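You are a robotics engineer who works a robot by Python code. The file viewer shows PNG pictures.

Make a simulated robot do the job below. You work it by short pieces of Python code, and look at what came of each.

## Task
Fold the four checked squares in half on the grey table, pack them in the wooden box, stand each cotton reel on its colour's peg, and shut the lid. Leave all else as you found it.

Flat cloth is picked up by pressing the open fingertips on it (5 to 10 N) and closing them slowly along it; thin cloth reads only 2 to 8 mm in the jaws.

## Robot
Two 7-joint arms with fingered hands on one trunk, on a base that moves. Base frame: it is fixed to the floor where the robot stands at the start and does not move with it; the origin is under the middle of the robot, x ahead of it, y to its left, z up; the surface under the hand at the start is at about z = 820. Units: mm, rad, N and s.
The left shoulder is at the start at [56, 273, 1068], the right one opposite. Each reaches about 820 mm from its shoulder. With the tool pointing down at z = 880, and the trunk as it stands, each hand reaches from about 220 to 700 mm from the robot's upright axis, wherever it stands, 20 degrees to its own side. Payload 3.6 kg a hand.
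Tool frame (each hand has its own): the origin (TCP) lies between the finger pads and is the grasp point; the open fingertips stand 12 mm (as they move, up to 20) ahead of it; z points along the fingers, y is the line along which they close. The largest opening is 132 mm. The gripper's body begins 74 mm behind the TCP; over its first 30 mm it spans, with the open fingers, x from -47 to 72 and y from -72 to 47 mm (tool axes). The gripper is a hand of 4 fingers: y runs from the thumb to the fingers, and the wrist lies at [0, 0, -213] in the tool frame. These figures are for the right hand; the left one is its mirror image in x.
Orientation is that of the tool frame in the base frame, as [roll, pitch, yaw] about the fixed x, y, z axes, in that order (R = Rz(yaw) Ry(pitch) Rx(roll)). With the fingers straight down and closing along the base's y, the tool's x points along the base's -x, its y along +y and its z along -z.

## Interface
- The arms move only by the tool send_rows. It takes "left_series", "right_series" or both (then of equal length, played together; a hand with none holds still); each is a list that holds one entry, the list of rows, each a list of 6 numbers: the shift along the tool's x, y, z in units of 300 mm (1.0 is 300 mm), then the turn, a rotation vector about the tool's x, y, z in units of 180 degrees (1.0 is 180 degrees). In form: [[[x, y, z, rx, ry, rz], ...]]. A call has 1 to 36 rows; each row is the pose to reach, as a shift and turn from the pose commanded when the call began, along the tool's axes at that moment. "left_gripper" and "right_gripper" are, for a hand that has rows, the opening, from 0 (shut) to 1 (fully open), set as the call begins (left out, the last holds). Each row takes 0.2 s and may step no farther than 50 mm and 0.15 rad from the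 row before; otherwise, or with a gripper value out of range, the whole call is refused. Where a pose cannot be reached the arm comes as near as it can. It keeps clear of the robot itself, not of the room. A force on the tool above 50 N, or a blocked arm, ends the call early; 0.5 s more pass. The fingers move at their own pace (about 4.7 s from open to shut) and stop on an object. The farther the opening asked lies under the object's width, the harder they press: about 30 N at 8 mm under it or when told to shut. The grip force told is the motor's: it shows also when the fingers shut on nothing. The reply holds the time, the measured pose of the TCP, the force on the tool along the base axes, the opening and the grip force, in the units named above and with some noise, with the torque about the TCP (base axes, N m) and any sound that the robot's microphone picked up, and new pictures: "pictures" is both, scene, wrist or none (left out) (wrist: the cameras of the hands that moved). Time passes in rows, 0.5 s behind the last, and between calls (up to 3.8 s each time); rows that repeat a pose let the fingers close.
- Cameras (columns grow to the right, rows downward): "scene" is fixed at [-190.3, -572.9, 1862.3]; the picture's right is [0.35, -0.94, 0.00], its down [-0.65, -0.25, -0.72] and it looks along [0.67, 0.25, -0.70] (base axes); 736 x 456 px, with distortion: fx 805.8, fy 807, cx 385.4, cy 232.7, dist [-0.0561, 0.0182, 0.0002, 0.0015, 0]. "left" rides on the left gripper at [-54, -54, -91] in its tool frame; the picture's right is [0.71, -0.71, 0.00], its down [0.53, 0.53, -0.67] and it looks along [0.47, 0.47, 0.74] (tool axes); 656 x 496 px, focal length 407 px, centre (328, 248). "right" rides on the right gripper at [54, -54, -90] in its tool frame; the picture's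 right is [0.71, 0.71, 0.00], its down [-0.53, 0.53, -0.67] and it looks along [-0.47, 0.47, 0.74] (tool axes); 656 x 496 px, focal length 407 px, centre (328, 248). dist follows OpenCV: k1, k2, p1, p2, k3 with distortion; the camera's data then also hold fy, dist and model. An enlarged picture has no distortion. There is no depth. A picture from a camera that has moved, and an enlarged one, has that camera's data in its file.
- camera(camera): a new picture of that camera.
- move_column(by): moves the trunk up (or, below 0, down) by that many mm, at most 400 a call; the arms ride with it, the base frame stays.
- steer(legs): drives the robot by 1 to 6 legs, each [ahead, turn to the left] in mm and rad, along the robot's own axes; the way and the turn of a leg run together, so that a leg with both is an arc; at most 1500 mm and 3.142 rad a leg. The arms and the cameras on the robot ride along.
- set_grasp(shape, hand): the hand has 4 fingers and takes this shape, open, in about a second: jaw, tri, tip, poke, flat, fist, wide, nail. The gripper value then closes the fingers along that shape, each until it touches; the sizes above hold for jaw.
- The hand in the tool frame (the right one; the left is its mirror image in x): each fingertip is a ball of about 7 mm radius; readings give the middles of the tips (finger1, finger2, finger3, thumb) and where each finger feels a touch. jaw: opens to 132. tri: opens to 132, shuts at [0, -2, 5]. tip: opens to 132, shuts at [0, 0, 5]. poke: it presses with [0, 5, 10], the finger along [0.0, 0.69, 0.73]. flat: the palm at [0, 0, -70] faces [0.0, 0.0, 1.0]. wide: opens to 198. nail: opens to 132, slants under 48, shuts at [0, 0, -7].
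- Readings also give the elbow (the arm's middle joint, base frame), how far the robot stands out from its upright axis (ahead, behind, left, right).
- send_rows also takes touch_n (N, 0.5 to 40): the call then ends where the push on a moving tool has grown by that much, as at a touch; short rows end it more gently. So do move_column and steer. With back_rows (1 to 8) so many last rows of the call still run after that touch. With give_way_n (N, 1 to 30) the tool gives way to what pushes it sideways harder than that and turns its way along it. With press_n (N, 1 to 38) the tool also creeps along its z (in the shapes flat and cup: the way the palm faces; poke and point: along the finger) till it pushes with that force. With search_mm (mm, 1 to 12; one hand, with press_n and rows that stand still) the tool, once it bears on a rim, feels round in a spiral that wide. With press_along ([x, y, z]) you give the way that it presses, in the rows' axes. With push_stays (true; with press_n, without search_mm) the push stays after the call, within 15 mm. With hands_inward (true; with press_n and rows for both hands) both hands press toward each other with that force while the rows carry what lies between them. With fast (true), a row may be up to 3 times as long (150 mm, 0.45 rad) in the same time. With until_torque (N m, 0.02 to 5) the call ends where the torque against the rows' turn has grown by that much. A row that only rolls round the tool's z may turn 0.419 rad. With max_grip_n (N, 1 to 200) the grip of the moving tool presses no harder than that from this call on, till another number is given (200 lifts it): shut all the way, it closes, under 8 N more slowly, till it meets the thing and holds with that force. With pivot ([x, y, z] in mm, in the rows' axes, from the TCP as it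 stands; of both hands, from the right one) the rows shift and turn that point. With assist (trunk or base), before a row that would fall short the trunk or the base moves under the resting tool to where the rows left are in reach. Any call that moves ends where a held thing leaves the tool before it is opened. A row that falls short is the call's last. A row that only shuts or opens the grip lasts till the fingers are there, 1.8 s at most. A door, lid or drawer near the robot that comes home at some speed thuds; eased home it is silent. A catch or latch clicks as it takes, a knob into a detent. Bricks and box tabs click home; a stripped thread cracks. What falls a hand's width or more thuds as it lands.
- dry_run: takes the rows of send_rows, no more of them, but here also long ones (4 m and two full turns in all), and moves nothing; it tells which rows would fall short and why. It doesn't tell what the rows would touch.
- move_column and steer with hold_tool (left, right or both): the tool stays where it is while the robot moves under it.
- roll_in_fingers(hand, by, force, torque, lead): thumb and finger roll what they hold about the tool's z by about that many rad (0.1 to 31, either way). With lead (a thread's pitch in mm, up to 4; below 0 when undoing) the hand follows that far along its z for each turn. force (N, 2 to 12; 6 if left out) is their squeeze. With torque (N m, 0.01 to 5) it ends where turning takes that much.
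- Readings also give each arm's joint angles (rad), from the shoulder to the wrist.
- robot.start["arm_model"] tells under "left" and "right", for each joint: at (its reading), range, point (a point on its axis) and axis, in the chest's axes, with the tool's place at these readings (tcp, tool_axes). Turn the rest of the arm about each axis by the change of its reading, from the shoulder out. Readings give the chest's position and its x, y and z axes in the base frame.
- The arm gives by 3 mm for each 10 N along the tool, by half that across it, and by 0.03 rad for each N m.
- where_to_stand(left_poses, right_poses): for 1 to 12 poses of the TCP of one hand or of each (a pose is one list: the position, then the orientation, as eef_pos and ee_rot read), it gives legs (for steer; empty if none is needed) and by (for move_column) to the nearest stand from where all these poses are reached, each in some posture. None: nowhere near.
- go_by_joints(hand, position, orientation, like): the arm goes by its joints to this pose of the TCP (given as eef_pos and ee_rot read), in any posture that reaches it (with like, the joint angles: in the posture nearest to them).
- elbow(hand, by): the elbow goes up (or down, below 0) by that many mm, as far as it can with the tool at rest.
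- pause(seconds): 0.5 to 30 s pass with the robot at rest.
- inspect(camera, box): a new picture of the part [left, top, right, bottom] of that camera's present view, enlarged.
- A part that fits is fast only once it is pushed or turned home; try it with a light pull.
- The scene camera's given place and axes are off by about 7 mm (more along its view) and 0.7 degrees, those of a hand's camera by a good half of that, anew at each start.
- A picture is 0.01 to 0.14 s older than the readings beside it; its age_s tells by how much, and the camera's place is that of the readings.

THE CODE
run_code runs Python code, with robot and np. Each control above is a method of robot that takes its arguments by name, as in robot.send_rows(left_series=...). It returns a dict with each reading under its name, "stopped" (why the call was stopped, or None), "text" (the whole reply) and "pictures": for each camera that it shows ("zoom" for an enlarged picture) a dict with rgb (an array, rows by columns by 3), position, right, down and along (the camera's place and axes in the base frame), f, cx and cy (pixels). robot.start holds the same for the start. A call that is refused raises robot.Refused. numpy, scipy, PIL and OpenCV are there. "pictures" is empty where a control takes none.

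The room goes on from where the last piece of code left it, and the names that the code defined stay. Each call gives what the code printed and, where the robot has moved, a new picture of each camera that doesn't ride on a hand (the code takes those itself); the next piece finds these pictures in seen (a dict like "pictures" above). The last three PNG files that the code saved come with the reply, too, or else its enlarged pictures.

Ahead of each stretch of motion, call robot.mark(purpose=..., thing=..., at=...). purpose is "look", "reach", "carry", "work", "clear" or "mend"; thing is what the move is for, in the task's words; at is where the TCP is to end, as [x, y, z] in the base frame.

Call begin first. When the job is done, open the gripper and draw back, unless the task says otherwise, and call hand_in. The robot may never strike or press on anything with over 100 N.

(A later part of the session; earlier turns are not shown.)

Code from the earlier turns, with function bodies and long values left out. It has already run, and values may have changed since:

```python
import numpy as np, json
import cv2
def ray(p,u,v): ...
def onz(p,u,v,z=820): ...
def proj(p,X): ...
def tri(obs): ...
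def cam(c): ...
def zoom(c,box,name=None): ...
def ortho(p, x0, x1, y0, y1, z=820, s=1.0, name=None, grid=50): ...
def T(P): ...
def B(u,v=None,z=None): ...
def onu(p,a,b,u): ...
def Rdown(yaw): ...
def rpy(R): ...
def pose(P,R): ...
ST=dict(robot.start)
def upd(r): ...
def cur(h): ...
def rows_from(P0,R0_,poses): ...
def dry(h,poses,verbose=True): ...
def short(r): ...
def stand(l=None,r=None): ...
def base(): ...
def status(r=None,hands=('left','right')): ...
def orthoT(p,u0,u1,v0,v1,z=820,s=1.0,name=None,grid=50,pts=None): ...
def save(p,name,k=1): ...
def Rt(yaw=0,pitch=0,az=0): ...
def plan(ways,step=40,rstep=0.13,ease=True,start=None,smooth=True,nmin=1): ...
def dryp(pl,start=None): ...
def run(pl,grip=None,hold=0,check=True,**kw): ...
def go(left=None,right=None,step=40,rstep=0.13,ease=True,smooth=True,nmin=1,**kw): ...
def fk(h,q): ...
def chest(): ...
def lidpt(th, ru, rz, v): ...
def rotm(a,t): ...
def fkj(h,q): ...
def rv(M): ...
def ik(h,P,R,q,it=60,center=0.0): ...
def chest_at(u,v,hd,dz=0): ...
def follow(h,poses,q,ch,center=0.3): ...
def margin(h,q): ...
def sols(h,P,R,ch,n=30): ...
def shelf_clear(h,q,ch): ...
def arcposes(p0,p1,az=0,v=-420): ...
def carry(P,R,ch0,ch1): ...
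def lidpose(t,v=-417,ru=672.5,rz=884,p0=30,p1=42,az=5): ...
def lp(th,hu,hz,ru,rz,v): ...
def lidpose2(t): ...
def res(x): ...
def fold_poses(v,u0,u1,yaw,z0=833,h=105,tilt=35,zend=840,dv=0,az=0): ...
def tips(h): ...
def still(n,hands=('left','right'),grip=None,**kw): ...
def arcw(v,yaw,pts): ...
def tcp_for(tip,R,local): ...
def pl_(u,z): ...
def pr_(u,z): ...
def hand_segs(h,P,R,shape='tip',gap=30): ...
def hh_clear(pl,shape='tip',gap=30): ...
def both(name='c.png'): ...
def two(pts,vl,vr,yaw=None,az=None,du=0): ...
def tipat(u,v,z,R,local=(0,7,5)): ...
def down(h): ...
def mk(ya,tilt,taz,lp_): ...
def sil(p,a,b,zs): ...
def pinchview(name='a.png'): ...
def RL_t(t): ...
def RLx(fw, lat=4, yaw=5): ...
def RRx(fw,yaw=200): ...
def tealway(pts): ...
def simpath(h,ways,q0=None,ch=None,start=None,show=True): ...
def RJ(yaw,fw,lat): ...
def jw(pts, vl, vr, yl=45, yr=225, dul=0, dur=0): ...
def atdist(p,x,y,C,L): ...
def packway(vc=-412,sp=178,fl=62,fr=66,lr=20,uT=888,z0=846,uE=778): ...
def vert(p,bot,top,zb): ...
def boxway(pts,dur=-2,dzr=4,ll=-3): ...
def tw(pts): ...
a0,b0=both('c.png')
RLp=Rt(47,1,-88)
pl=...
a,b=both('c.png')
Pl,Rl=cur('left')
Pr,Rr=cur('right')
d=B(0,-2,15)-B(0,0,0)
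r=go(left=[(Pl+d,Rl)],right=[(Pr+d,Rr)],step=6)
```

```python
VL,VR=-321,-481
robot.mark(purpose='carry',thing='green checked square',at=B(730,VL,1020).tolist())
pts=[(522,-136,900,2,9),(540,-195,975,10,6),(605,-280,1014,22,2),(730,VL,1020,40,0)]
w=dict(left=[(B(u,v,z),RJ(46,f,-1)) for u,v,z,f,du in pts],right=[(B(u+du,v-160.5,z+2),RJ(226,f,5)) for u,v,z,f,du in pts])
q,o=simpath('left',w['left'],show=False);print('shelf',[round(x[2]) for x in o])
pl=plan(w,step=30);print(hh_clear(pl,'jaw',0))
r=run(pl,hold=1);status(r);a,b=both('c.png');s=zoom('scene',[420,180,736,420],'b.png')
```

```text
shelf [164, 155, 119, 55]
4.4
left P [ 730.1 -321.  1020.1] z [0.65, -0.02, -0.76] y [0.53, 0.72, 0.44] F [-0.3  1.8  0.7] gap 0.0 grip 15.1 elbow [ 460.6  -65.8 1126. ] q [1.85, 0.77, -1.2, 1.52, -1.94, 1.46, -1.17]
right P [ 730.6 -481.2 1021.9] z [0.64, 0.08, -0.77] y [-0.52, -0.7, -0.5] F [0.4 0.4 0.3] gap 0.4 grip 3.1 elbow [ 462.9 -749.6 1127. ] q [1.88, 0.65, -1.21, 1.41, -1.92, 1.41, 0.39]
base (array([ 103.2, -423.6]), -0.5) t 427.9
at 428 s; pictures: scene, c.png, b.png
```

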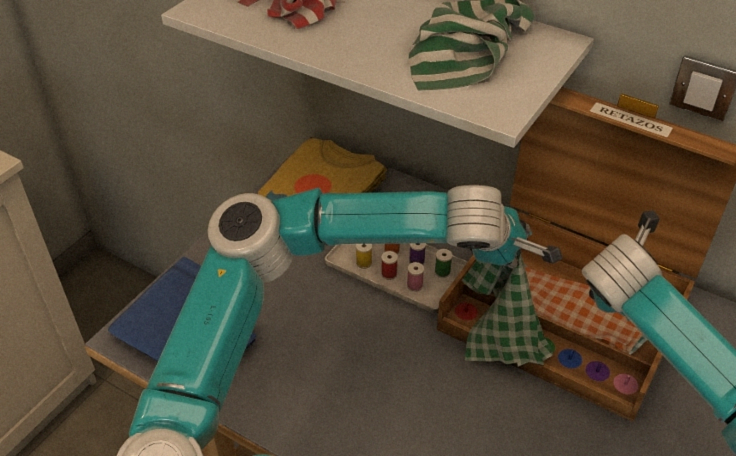

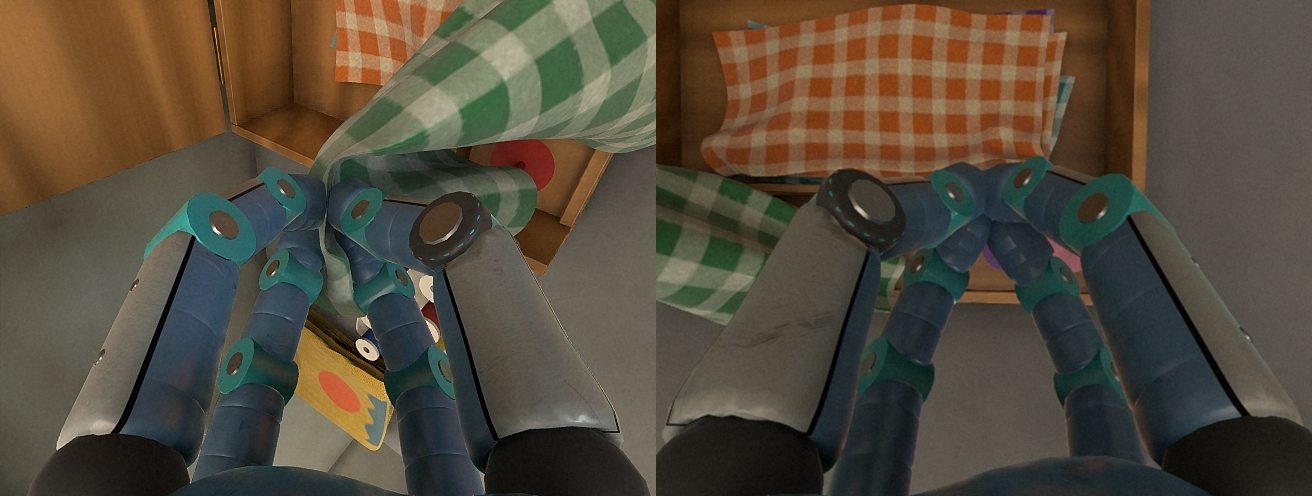

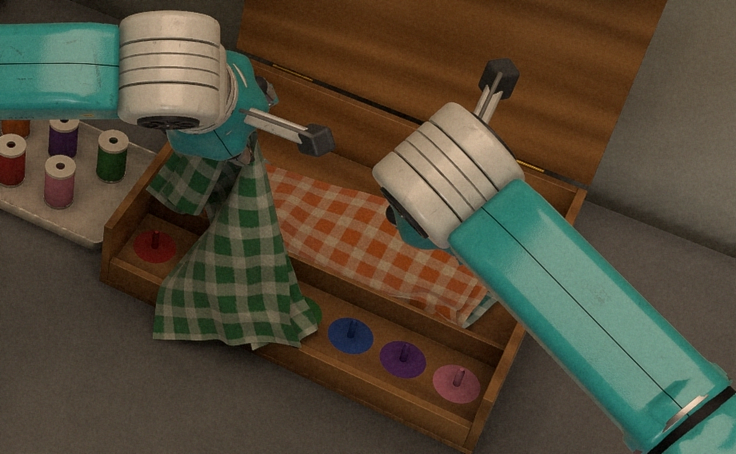

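```python
print(r['text'][-300:])
def Rz_(zdir,ydir):
    z=B(*zdir)-B(0,0,0);z/=np.linalg.norm(z);y=B(*ydir)-B(0,0,0);y-=z*(y@z);y/=np.linalg.norm(y);return np.stack([np.cross(y,z),y,z],1)
for f,ll,zz in[(40,10,1085),(50,10,1090),(35,0,1085)]:
    w=dict(left=[(B(690,-315,1060),RJ(46,42,2)),(B(580,-280,zz),RJ(46,f,ll))],right=[(B(680,-490,1020),RJ(226,32,20)),(B(580,-470,985),RJ(225,12,55))])
    pl=plan(w,step=30);q,o=simpath('left',w['left'],show=False)
    print(f,ll,zz,hh_clear(pl,'jaw',70),[round(x[2]) for x in o],dryp(pl)[:300])
```

```text
s z of: [3.142, -3.316]
trunk travel left (down, up): [-289.0, 387.0]
robot x, y, heading: [25.0, -435.3, -0.191]
stands out: [650.0, 260.0, 420.0, 390.0]
chest position: [51.5, -439.5, 1012.6]
chest axes: [[0.9768, -0.1872, -0.1044], [0.1882, 0.9821, 0.0], [0.1025, -0.0196, 0.9945]]
stops so far: 1
40 10 1085 11.2 [58, 76] every row is in reach
50 10 1090 11.1 [58, 78] every row is in reach
35 0 1085 11.2 [58, 74] every row is in reach
at 428 s; pictures: scene
```

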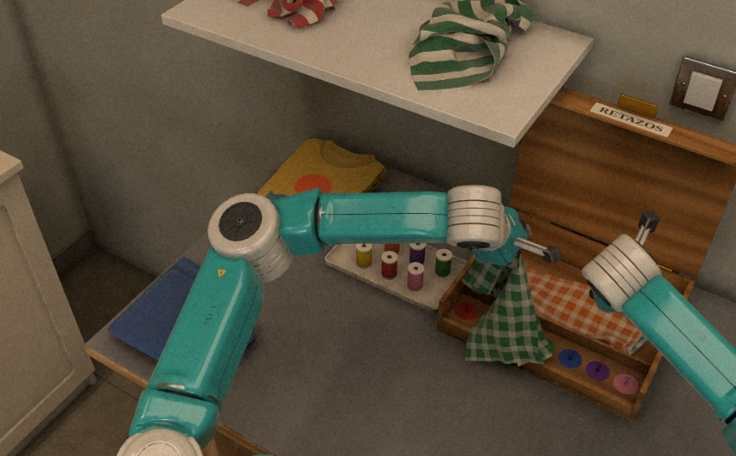

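```python
for f,ll,zz in[(22,18,1088),(30,15,1088),(40,10,1085)]:
    w=dict(left=[(B(695,-315,1060),RJ(46,41,2)),(B(585,-275,zz),RJ(46,f,ll))],right=[(B(680,-490,1020),RJ(226,32,20)),(B(585,-465,985),RJ(225,8,55))])
    pl=plan(w,step=24);t=dryp(pl);q,o=simpath('left',w['left'],show=False);print(f,ll,hh_clear(pl,'jaw',70),[round(x[2]) for x in o],t[:200])
    if 'short' not in t: break
robot.mark(purpose='mend',thing='green checked square',at=B(585,-465,985).tolist())
r=run(pl,grip={'left':None,'right':70},hold=4);status(r);a,b=both('c.png');s=zoom('scene',[340,220,620,440],'b.png')
```

```text
22 18 10.9 [56, 66] every row is in reach
left P [ 585.  -275.4 1088.2] z [0.37, 0.3, -0.88] y [0.6, 0.64, 0.47] F [ 0.1  0.9 -0.5] gap 0.0 grip 15.4 elbow [ 405.7  -71.7 1231. ] q [2.26, 0.86, -1.42, 1.64, -1.39, 1.85, -1.14]
right P [ 585.1 -465.4  984.3] z [0.12, 0.81, -0.57] y [-0.65, -0.37, -0.66] F [0.1 0.2 0.7] gap 70.7 grip 0.1 elbow [ 427.9 -875.1 1006. ] q [1.34, 0.93, -0.78, 1.86, -1.31, 1.0, 0.35]
base (array([ 103.2, -423.6]), -0.4) t 430.9
at 431 s; pictures: scene, c.png, b.png
```

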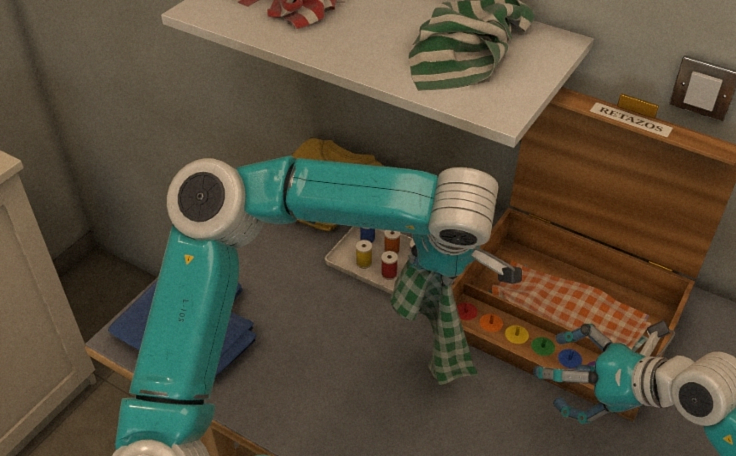

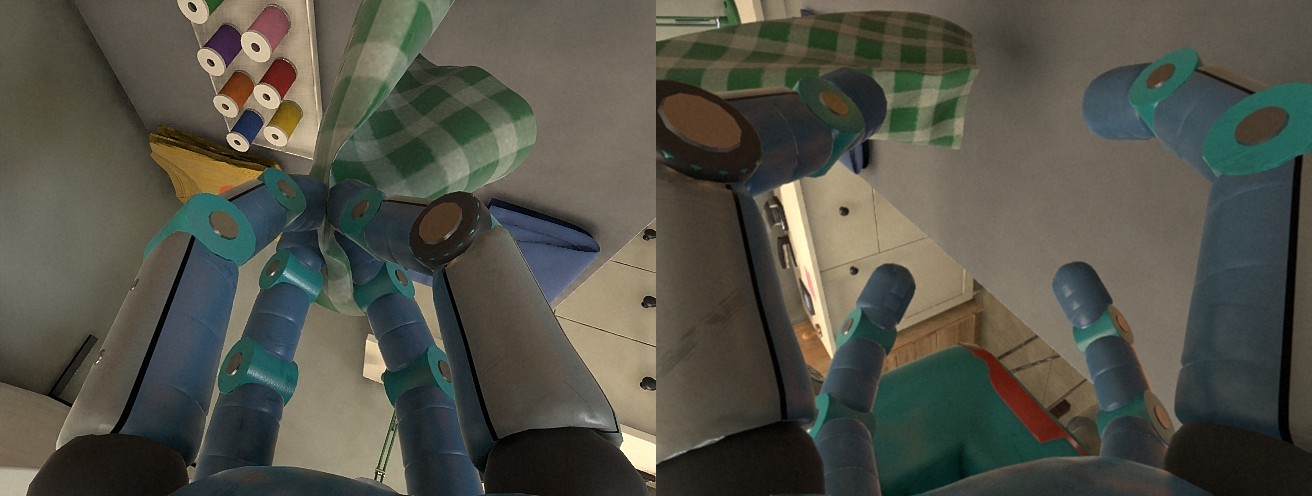

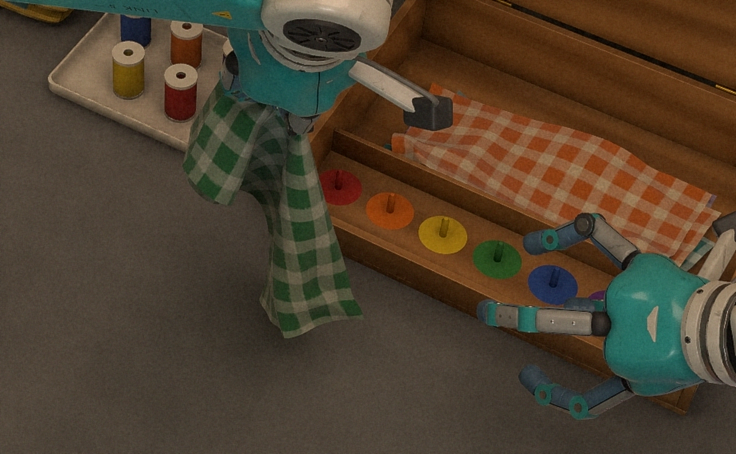

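```python
zb=zoom('right',[0,0,360,200]);save(zb,'a.png',1.6);zs=zoom('scene',[380,255,500,395]);save(zs,'b.png',1.7);print(zb['rgb'].shape,zs['rgb'].shape)
```

```text
(496, 656, 3) (454, 736, 3)
at 434 s; pictures: a.png, b.png
```

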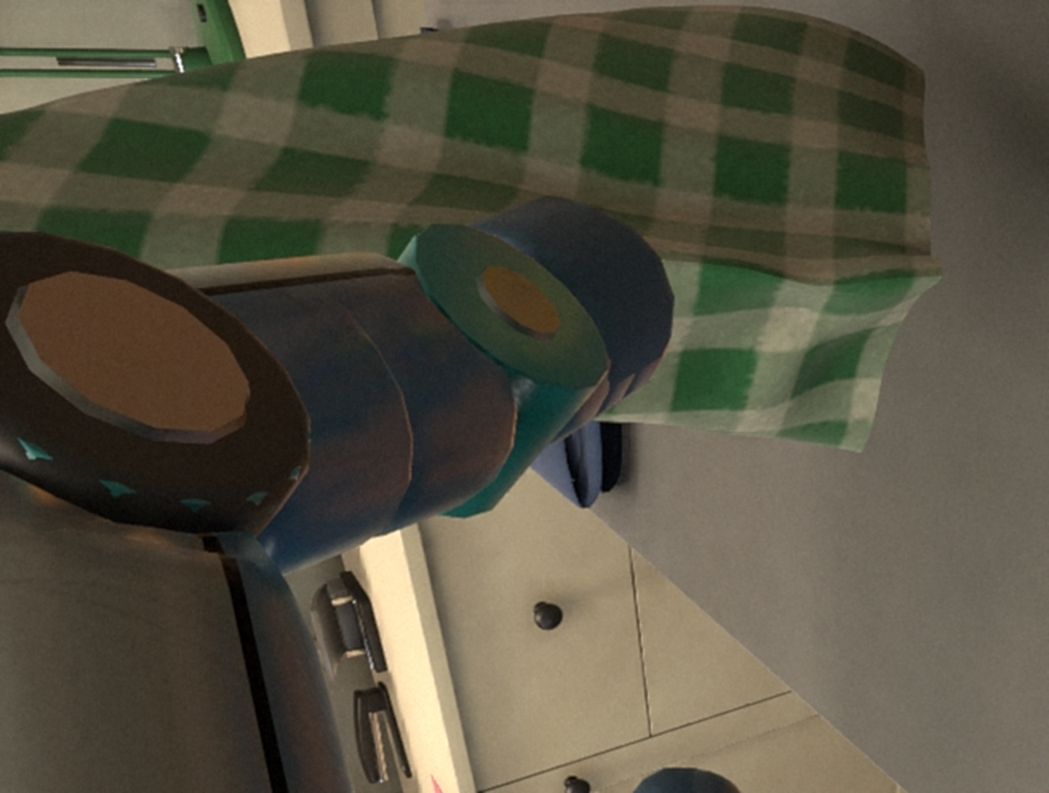

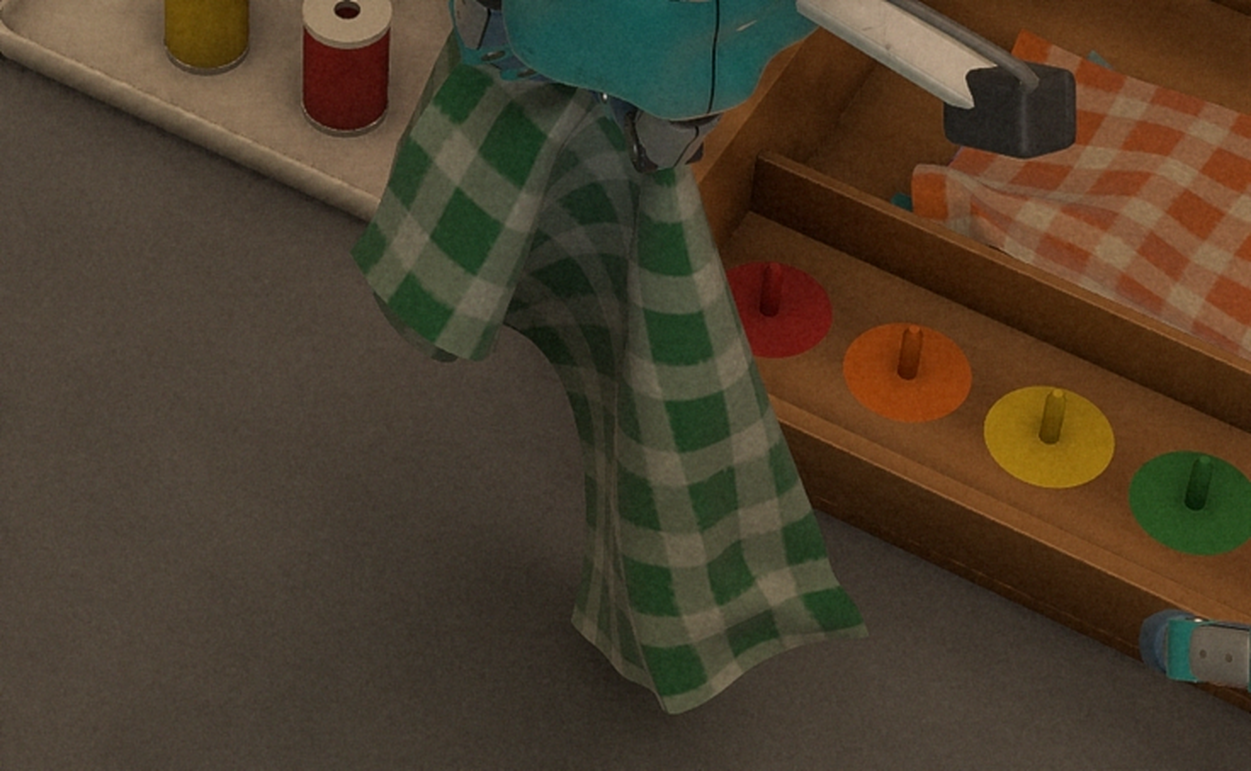

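```python
def t2(ps,pr): X,e=tri([(zs,ps[0]/1.7,ps[1]/1.7),(zb,pr[0]/1.6,pr[1]/1.6)]);return T(X),e
print('end',t2((868,632),(940,275)));print('bulge',t2((675,712),(862,450)))
print('band1',t2((828,572),(812,283)));print('band2',t2((800,490),(690,258)));print('band2b',t2((828,572),(812,270)))
Pl,Rl=cur('left');print(T(Pl+Rl[:,2]*7))
E=tri([(zs,868/1.7,632/1.7),(zb,940/1.6,275/1.6)])[0];A=Pl+Rl[:,2]*7
print(np.linalg.norm(E-A),np.round(T((E-A)/np.linalg.norm(E-A)*100)))
im=zs['rgb'].copy();im2=zb['rgb'].copy()
for t in np.linspace(0,1,9):
    X=A+(E-A)*t
    x=proj(zs,X)[0];cv2.circle(im,(int(x[0]),int(x[1])),3,(255,0,255),1)
    x=proj(zb,X)[0];cv2.circle(im2,(int(x[0]),int(x[1])),3,(255,0,255),1)
save(im,'b.png',1.4);save(im2,'a.png',1.4)
```

```text
end (array([ 588.7, -358.4,  908.7]), [4.0, 4.0])
bulge (array([ 541.8, -326.1,  905.3]), [3.5, 3.5])
band1 (array([ 586.2, -346.4,  929.5]), [4.1, 4.1])
band2 (array([ 590.5, -334.9,  949.5]), [2.8, 2.8])
band2b (array([ 587.7, -345.7,  928.4]), [4.8, 4.8])
[ 587.6 -273.3 1082. ]
193.0738054833112 [  1. -44. -90.]
at 434 s; pictures: b.png, a.png
```

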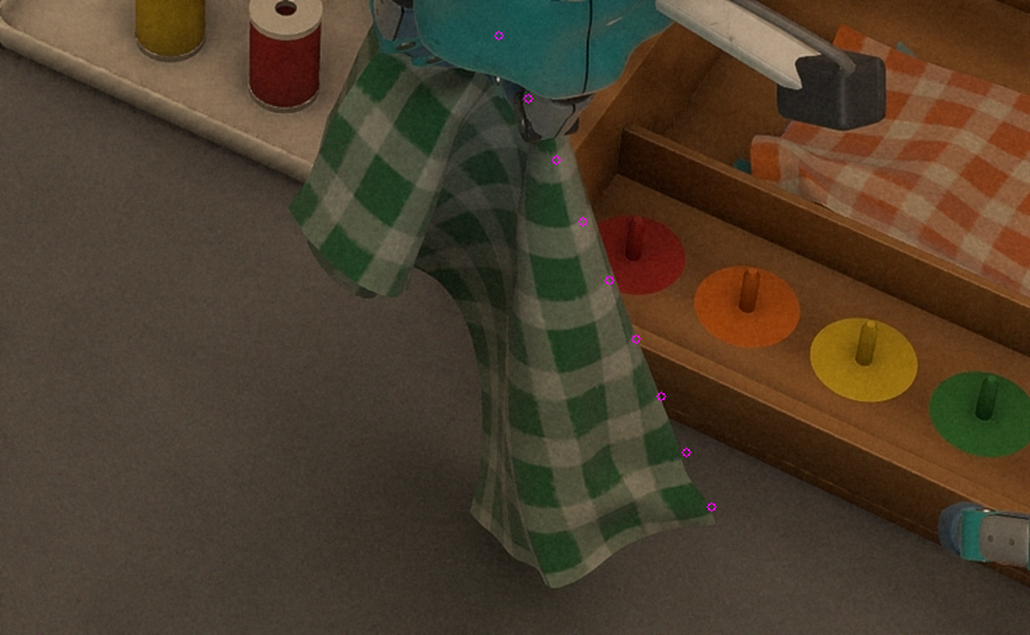

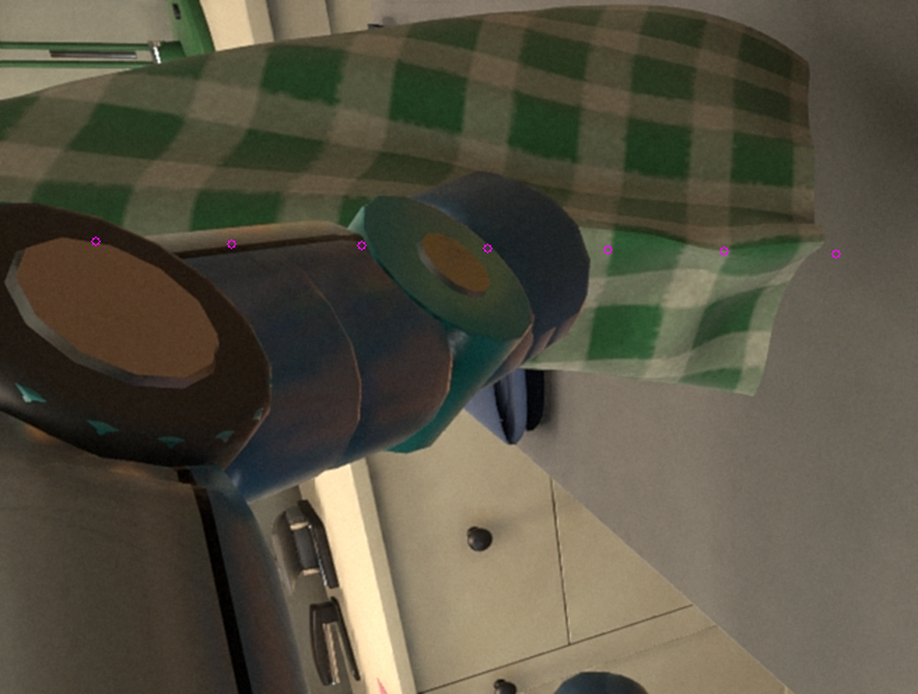

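```python
print('far layer',atdist(zb,920/1.6,68/1.6,E,56))
dC=(E-A)/np.linalg.norm(E-A);G=E-dC*31
n=B(0,0.90,-0.44)-B(0,0,0);n-=dC*(n@dC);n/=np.linalg.norm(n)
RG=RJ(225,0,64);print(T(RG[:,2]*100),T(RG[:,1]*100),T(RG[:,0]*100),T(G))
pl=plan(dict(right=[(G-n*75+[0,0,6],RJ(225,2,62)),(G-n*30,RG)]),step=20)
robot.mark(purpose='mend',thing='green checked square',at=(G+n*6).tolist())
r=run(pl,grip=62,hold=2);status(r);b=cam('right');zs2=zoom('scene',[400,290,540,400]);save(zs2,'b.png',1.5)
im=b['rgb'].copy()
for t in np.linspace(0.5,1,5):
    x=proj(b,A+(E-A)*t)[0];cv2.circle(im,(int(x[0]),int(x[1])),3,(255,0,255),1)
save(im,'a.png',1.5)
```

```text
far layer [array([ 629.3, -384.5,  937. ]), array([ 620.1, -315.9,  890.1])]
[  0.   89.9 -43.8] [-70.7 -31.  -63.6] [ 70.7 -31.  -63.6] [ 588.5 -344.7  936.6]
left P [ 585.  -275.2 1088.6] z [0.37, 0.3, -0.88] y [0.6, 0.64, 0.47] F [ 0.2  0.8 -0.5] gap 0.0 grip 15.3 elbow [ 405.7  -71.7 1231. ] q [2.26, 0.86, -1.42, 1.64, -1.39, 1.85, -1.14]
right P [ 588.3 -371.6  950.6] z [0.0, 0.9, -0.44] y [-0.71, -0.31, -0.64] F [-0.2  0.5  0.8] gap 61.6 grip 0.1 elbow [ 454.9 -806.2  959. ] q [1.3, 0.65, -0.84, 1.69, -1.32, 0.86, 0.29]
base (array([ 103.2, -423.6]), -0.4) t 436.1
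at 436 s; pictures: scene, b.png, a.png
```

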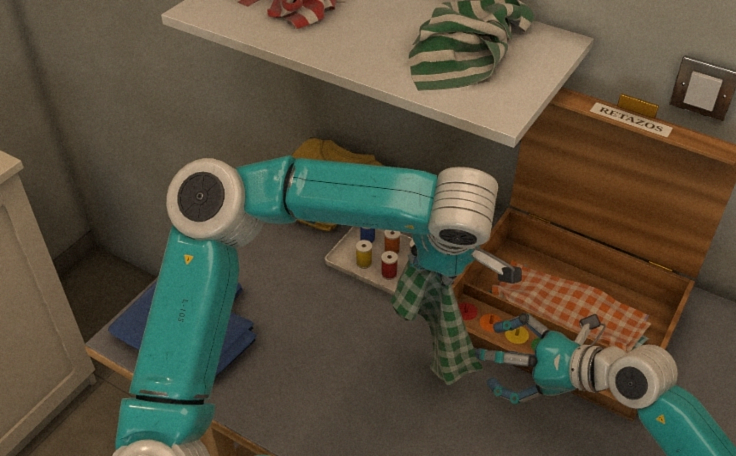

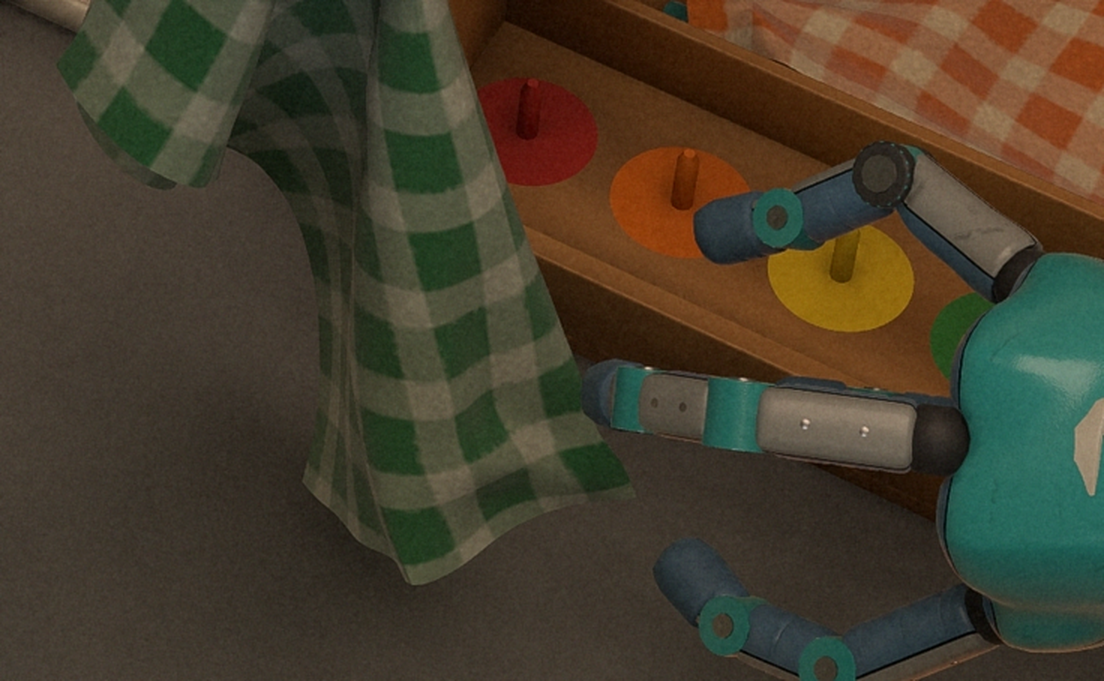

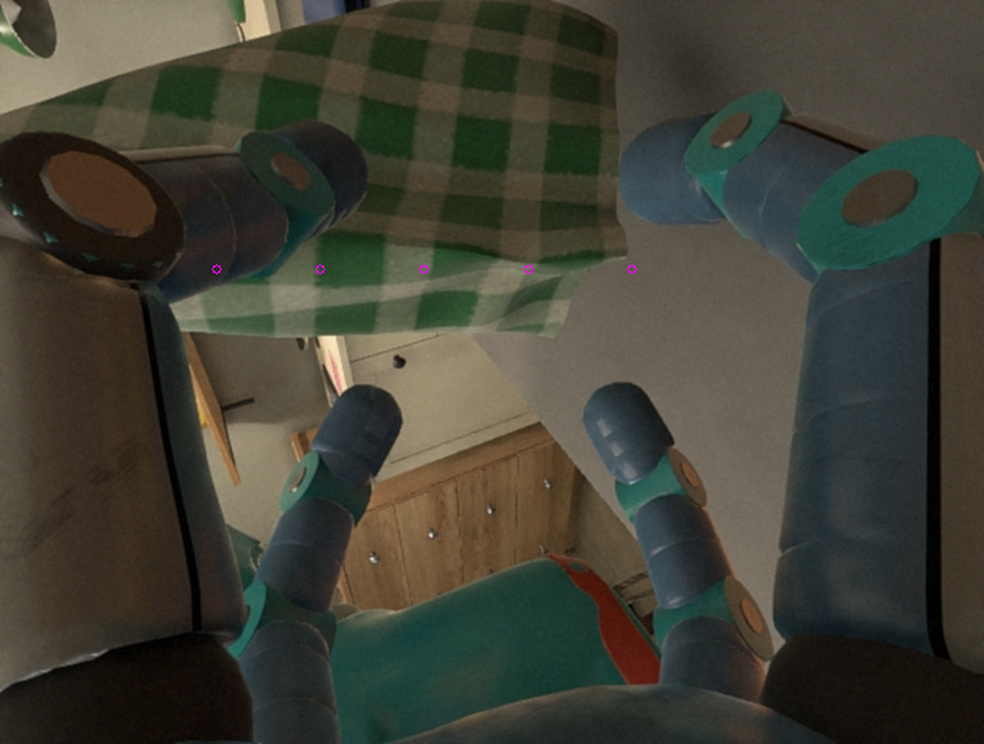

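```python
for nm,p1,p2 in[('end',(940,275),(628,257)),('band1',(812,283),(537,262)),('band2',(690,258),(440,247)),('bulge',(862,450),(555,336)),('far',(922,70),(617,35))]:
    X,e=tri([(zb,p1[0]/1.6,p1[1]/1.6),(b,p2[0]/1.5,p2[1]/1.5)]);print(nm,T(X),e)
P,R=cur('right');c=proj(zs2,P+R[:,2]*5)[0];off=np.array([708,402])/1.5-c;print('scene off',off)
for nm,ps,pr in[('end',(635,495),(628,257)),('band1',(593,420),(537,262)),('band2',(562,340),(440,247))]:
    X,e=tri([(zs2,ps[0]/1.5-off[0],ps[1]/1.5-off[1]),(b,pr[0]/1.5,pr[1]/1.5)]);print(nm,T(X),e,np.round(R.T@(X-P),1))
```

```text
end [ 591.4 -356.9  910.6] [0.9, 0.9]
band1 [ 588.7 -345.2  929.5] [2.5, 2.5]
band2 [ 591.3 -332.5  948.3] [2.2, 2.2]
bulge [ 543.5 -323.7  906.3] [0.6, 0.6]
far [ 613.2 -267.4  855.5] [0.7, 0.7]
scene off [17.5  9.4]
end [ 587.3 -352.6  905.1] [0.7, 0.7] [22.2 24.  36.9]
band1 [ 586.1 -341.2  925.1] [0.9, 0.9] [ 5.1  8.6 38.5]
band2 [ 588.9 -329.8  945.4] [0.4, 0.4] [-9.2 -9.9 39.9]
at 436 s; pictures: none, as the robot has not moved
```

```python
P,R=cur('right');Gt=P+R[:,2]*41+(B(-1,0,0)-B(0,0,0))
r=go(right=[(Gt,RG)],step=12,hold=1);b1=cam('right')
r=still(11,hands=('right',),grip=0,max_grip_n=15);status(r);print(ST['right_fingertips'])
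b=cam('right');save(np.hstack([b1['rgb'],b['rgb']]),'c.png');save(zoom('scene',[380,270,540,400]),'b.png',1.4);save(zoom('right',[200,80,480,300]),'a.png')
```

```text
left P [ 585.  -275.2 1088.3] z [0.37, 0.3, -0.88] y [0.6, 0.64, 0.47] F [ 0.4  0.3 -1.5] gap 0.0 grip 14.4 elbow [ 405.7  -71.7 1231. ] q [2.26, 0.86, -1.42, 1.64, -1.39, 1.85, -1.14]
right P [ 587.9 -334.4  933. ] z [0.0, 0.9, -0.43] y [-0.71, -0.31, -0.64] F [-0.3  0.7  1.9] gap 0.0 grip 14.8 elbow [ 463.  -777.   952.9] q [1.32, 0.56, -0.9, 1.63, -1.38, 0.81, 0.31]
base (array([ 103.2, -423.6]), -0.5) t 442.9
[[8.0, -0.4, 7.8], [-0.5, 5.8, 9.7], [-10.1, 0.0, 6.7], [0.3, -7.2, 6.1]]
at 443 s; pictures: scene, c.png, b.png, a.png
```

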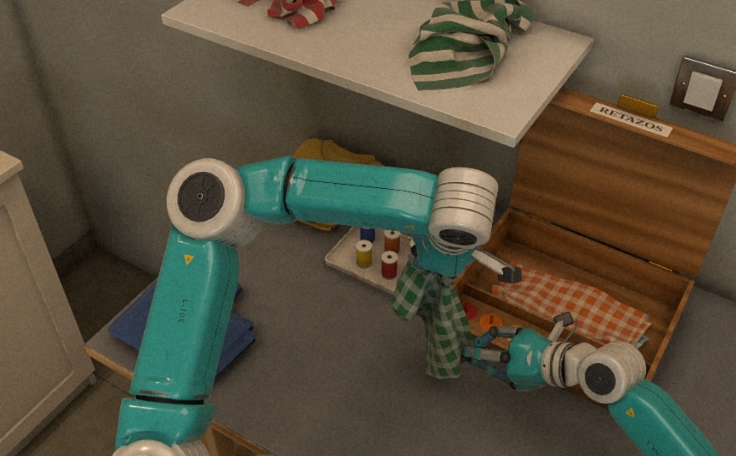

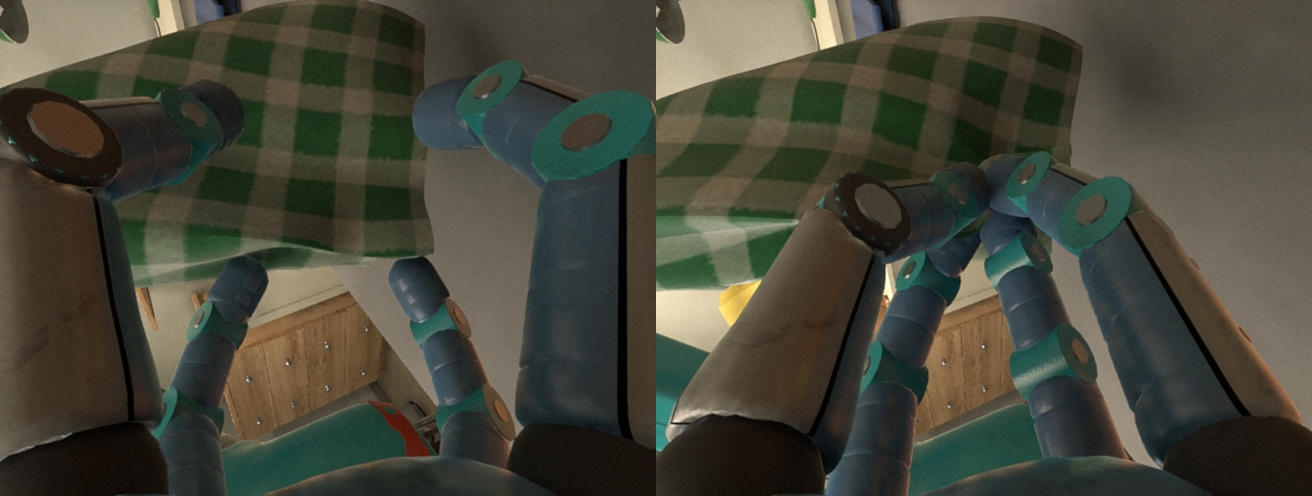

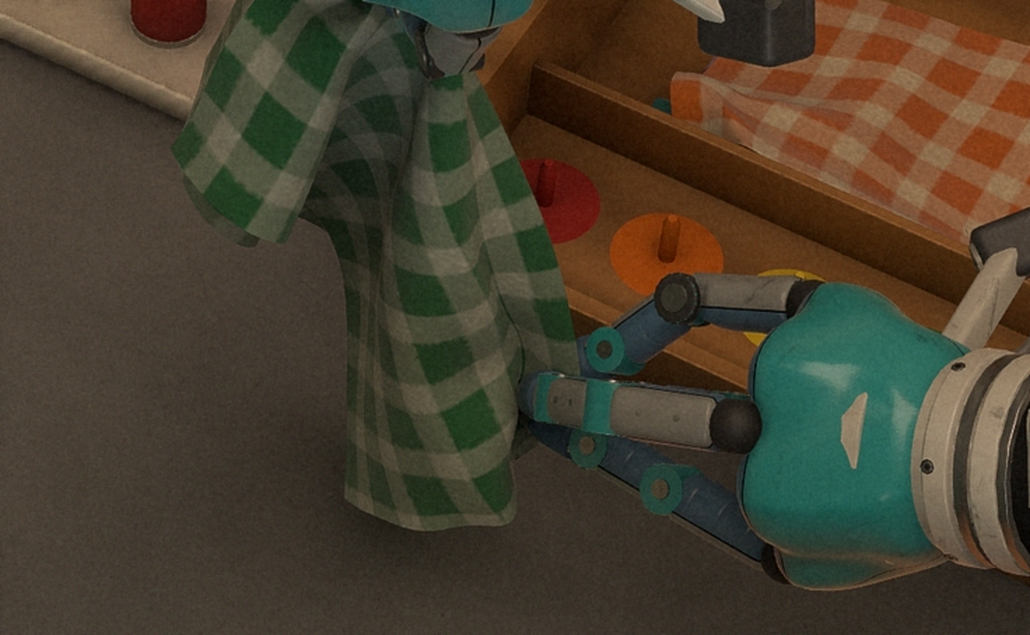

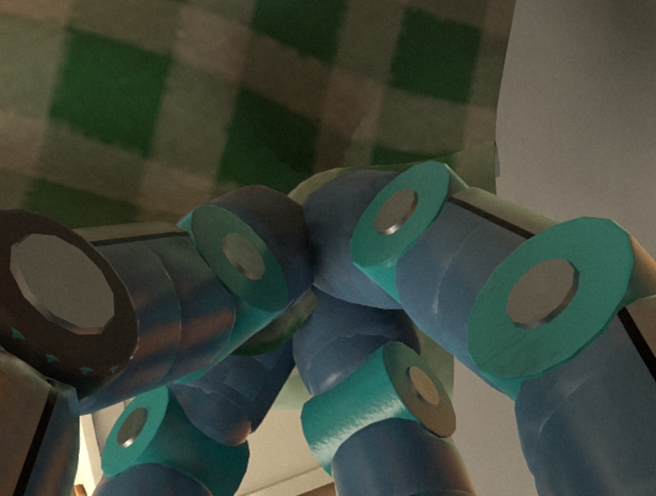

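```python
L_=[];R_=[]
for t in np.linspace(0.2,1,5):
    ph=np.radians(70*(1-t));c=np.array([588+40*t,-300-85*t,1006+10*t]);hs=(159-1*t)/2
    RL=RJ(46,22+3*t,18-20*t);RR=RJ(225,25*t,64-59*t)
    pl_=B(c[0],c[1]+hs*np.cos(ph),c[2]+hs*np.sin(ph));pr_=B(c[0],c[1]-hs*np.cos(ph),c[2]-hs*np.sin(ph))
    L_.append((pl_-RL[:,2]*7,RL));R_.append((pr_-RR[:,2]*7,RR))
pl=plan(dict(left=L_,right=R_),step=22,rstep=0.11);print(len(pl['left']),hh_clear(pl,'jaw',0))
robot.mark(purpose='mend',thing='green checked square',at=R_[-1][0].tolist())
r=run(pl,hold=2);status(r);print(ST['left_fingertips'],ST['right_fingertips']);a,b=both('c.png');s=zoom('scene',[400,230,680,430],'b.png')
```

```text
12 4.8
left P [ 625.7 -305.6 1021.9] z [0.42, -0.04, -0.91] y [0.64, 0.72, 0.27] F [-0.8  0.7  0.6] gap 0.0 grip 15.3 elbow [ 418.9  -33.8 1191.2] q [2.09, 0.95, -1.42, 1.74, -1.45, 1.44, -1.08]
right P [ 625.7 -464.3 1022. ] z [0.42, 0.08, -0.91] y [-0.63, -0.69, -0.35] F [0.4 0.7 0.5] gap 0.0 grip 14.8 elbow [ 452.4 -752.7 1154.1] q [1.97, 0.69, -1.19, 1.58, -1.59, 1.57, 0.55]
base (array([ 103.2, -423.6]), -0.5) t 445.9
[[-7.5, -0.1, 6.1], [0.1, 6.9, 10.1], [9.1, 0.3, 7.1], [0.3, -6.7, 6.2]] [[8.8, -0.1, 7.3], [-0.5, 5.8, 9.7], [-10.1, 0.0, 6.7], [0.3, -7.2, 6.1]]
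at 446 s; pictures: scene, c.png, b.png
```

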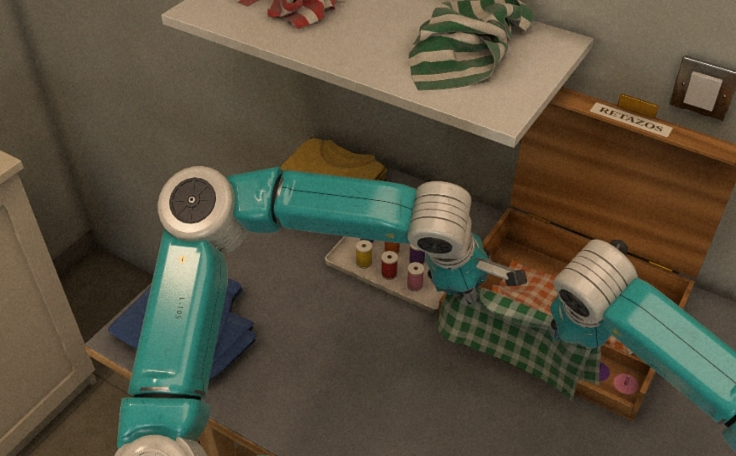

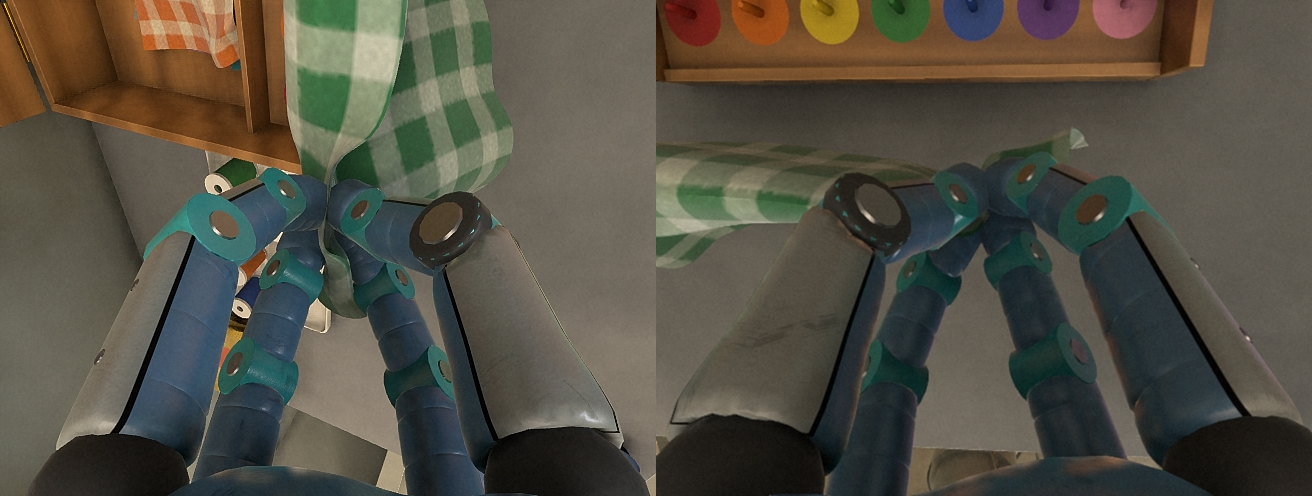

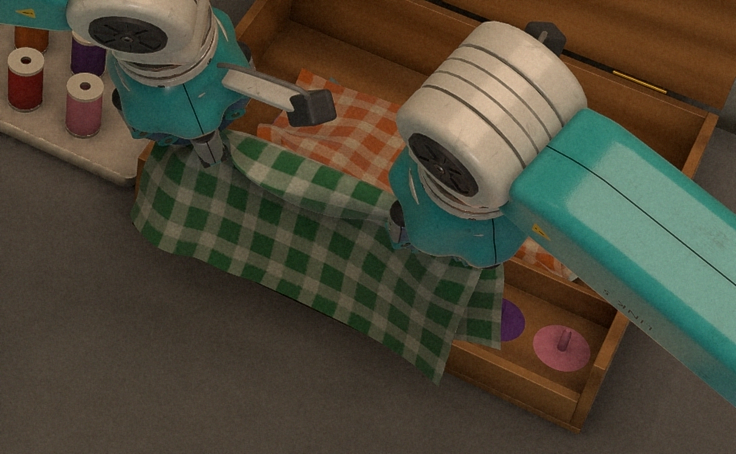

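```python
VL,VR=-325,-483
robot.mark(purpose='carry',thing='green checked square',at=B(815,VL,895).tolist())
inn=[(720,1022,38,4),(810,1018,54,4),(880,1010,66,4),(900,998,70,4)]
w=boxway(inn,dur=-1,dzr=3,ll=-2)
q,o=simpath('left',w['left'],show=False);print('shelf',[round(x[2]) for x in o])
r=go(**w,step=28,hold=1)
status(r);print(ST['left_fingertips'],ST['right_fingertips']);a,b=both('c.png');s=zoom('scene',[420,180,736,420],'b.png')
```

```text
shelf [56, 44, 45, 85]
left P [ 898.7 -326.1  999.1] z [0.94, -0.03, -0.34] y [0.25, 0.72, 0.65] F [-1.2 -0.   1.3] gap 0.0 grip 14.7 elbow [ 479.5 -130.7 1094.8] q [1.85, 0.55, -1.6, 1.01, -2.42, 0.79, -0.95]
right P [ 898.4 -480.6 1001.6] z [0.94, 0.06, -0.32] y [-0.2, -0.68, -0.71] F [0.6 3.1 0.7] gap 0.0 grip 14.8 elbow [ 479.7 -685.6 1070.9] q [1.79, 0.41, -1.41, 0.88, -2.5, 0.81, 0.53]
base (array([ 103.2, -423.6]), -0.5) t 449.6
[[-7.5, -0.1, 6.1], [0.1, 6.9, 10.1], [9.1, 0.3, 7.1], [-0.2, -7.0, 4.2]] [[6.9, -0.1, 7.4], [-0.5, 5.8, 9.7], [-10.1, 0.0, 6.7], [0.3, -7.2, 6.1]]
at 450 s; pictures: scene, c.png, b.png
```

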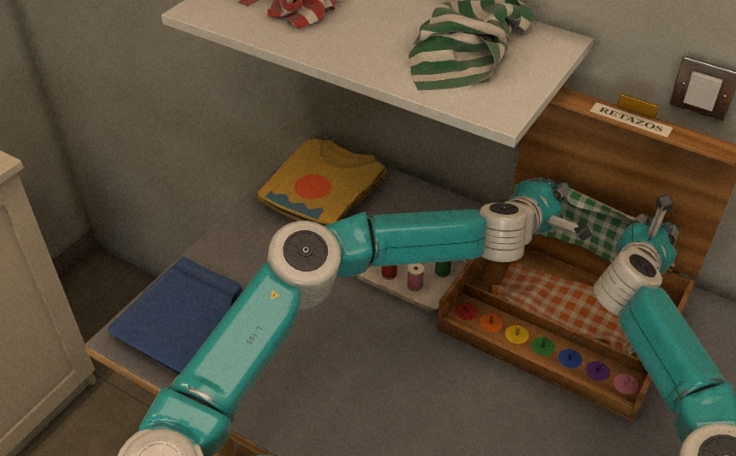

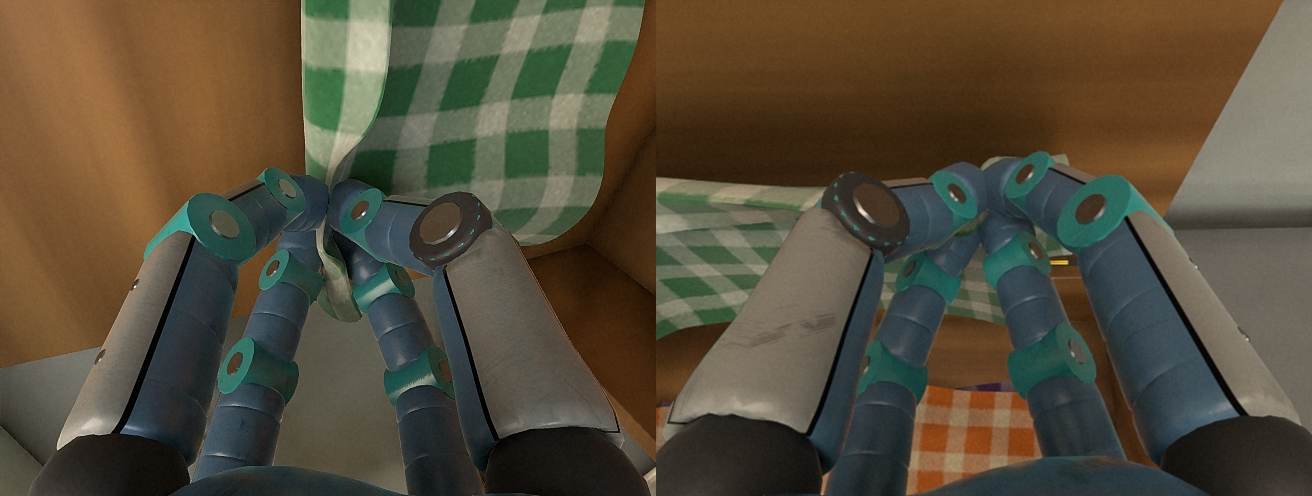

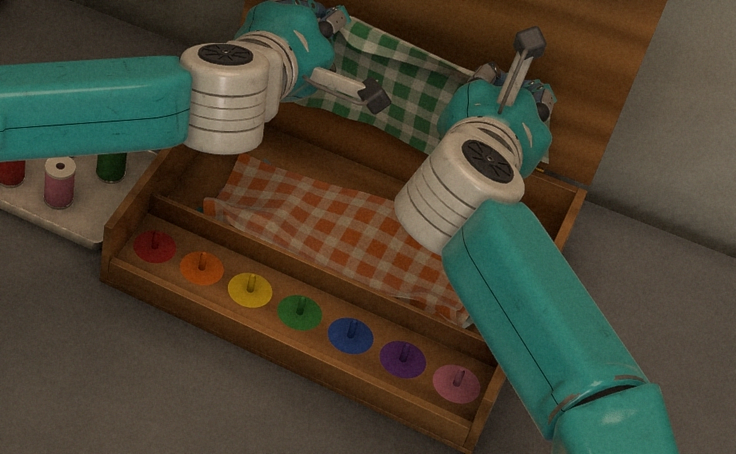

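```python
VL,VR=-327,-481
lay=[(893,966,68,4),(872,943,61,4),(850,920,53,4),(830,903,45,4),(816,893,38,4)]
r=go(**boxway(lay,dur=-1,dzr=3,ll=-2),step=18,rstep=0.1,hold=1)
status(r);a,b=both('c.png');save(zoom('right',[0,0,480,280]),'a.png',1.6);s=zoom('scene',[440,220,700,400],'b.png')
```

```text
left P [ 816.2 -326.8  893.2] z [0.62, -0.03, -0.79] y [0.56, 0.72, 0.41] F [-1.   0.3  0.7] gap 0.0 grip 15.1 elbow [ 479.9 -116.2 1085.9] q [1.8, 0.58, -1.53, 1.12, -1.86, 1.05, -1.29]
right P [ 815.4 -482.4  895.9] z [0.63, 0.06, -0.78] y [-0.53, -0.69, -0.49] F [0.5 1.2 0.6] gap 0.0 grip 15.0 elbow [ 480.2 -706.  1061. ] q [1.74, 0.46, -1.35, 1.03, -1.98, 1.11, 0.26]
base (array([ 103.2, -423.6]), -0.5) t 453.7
at 455 s; pictures: scene, c.png, a.png, b.png
```

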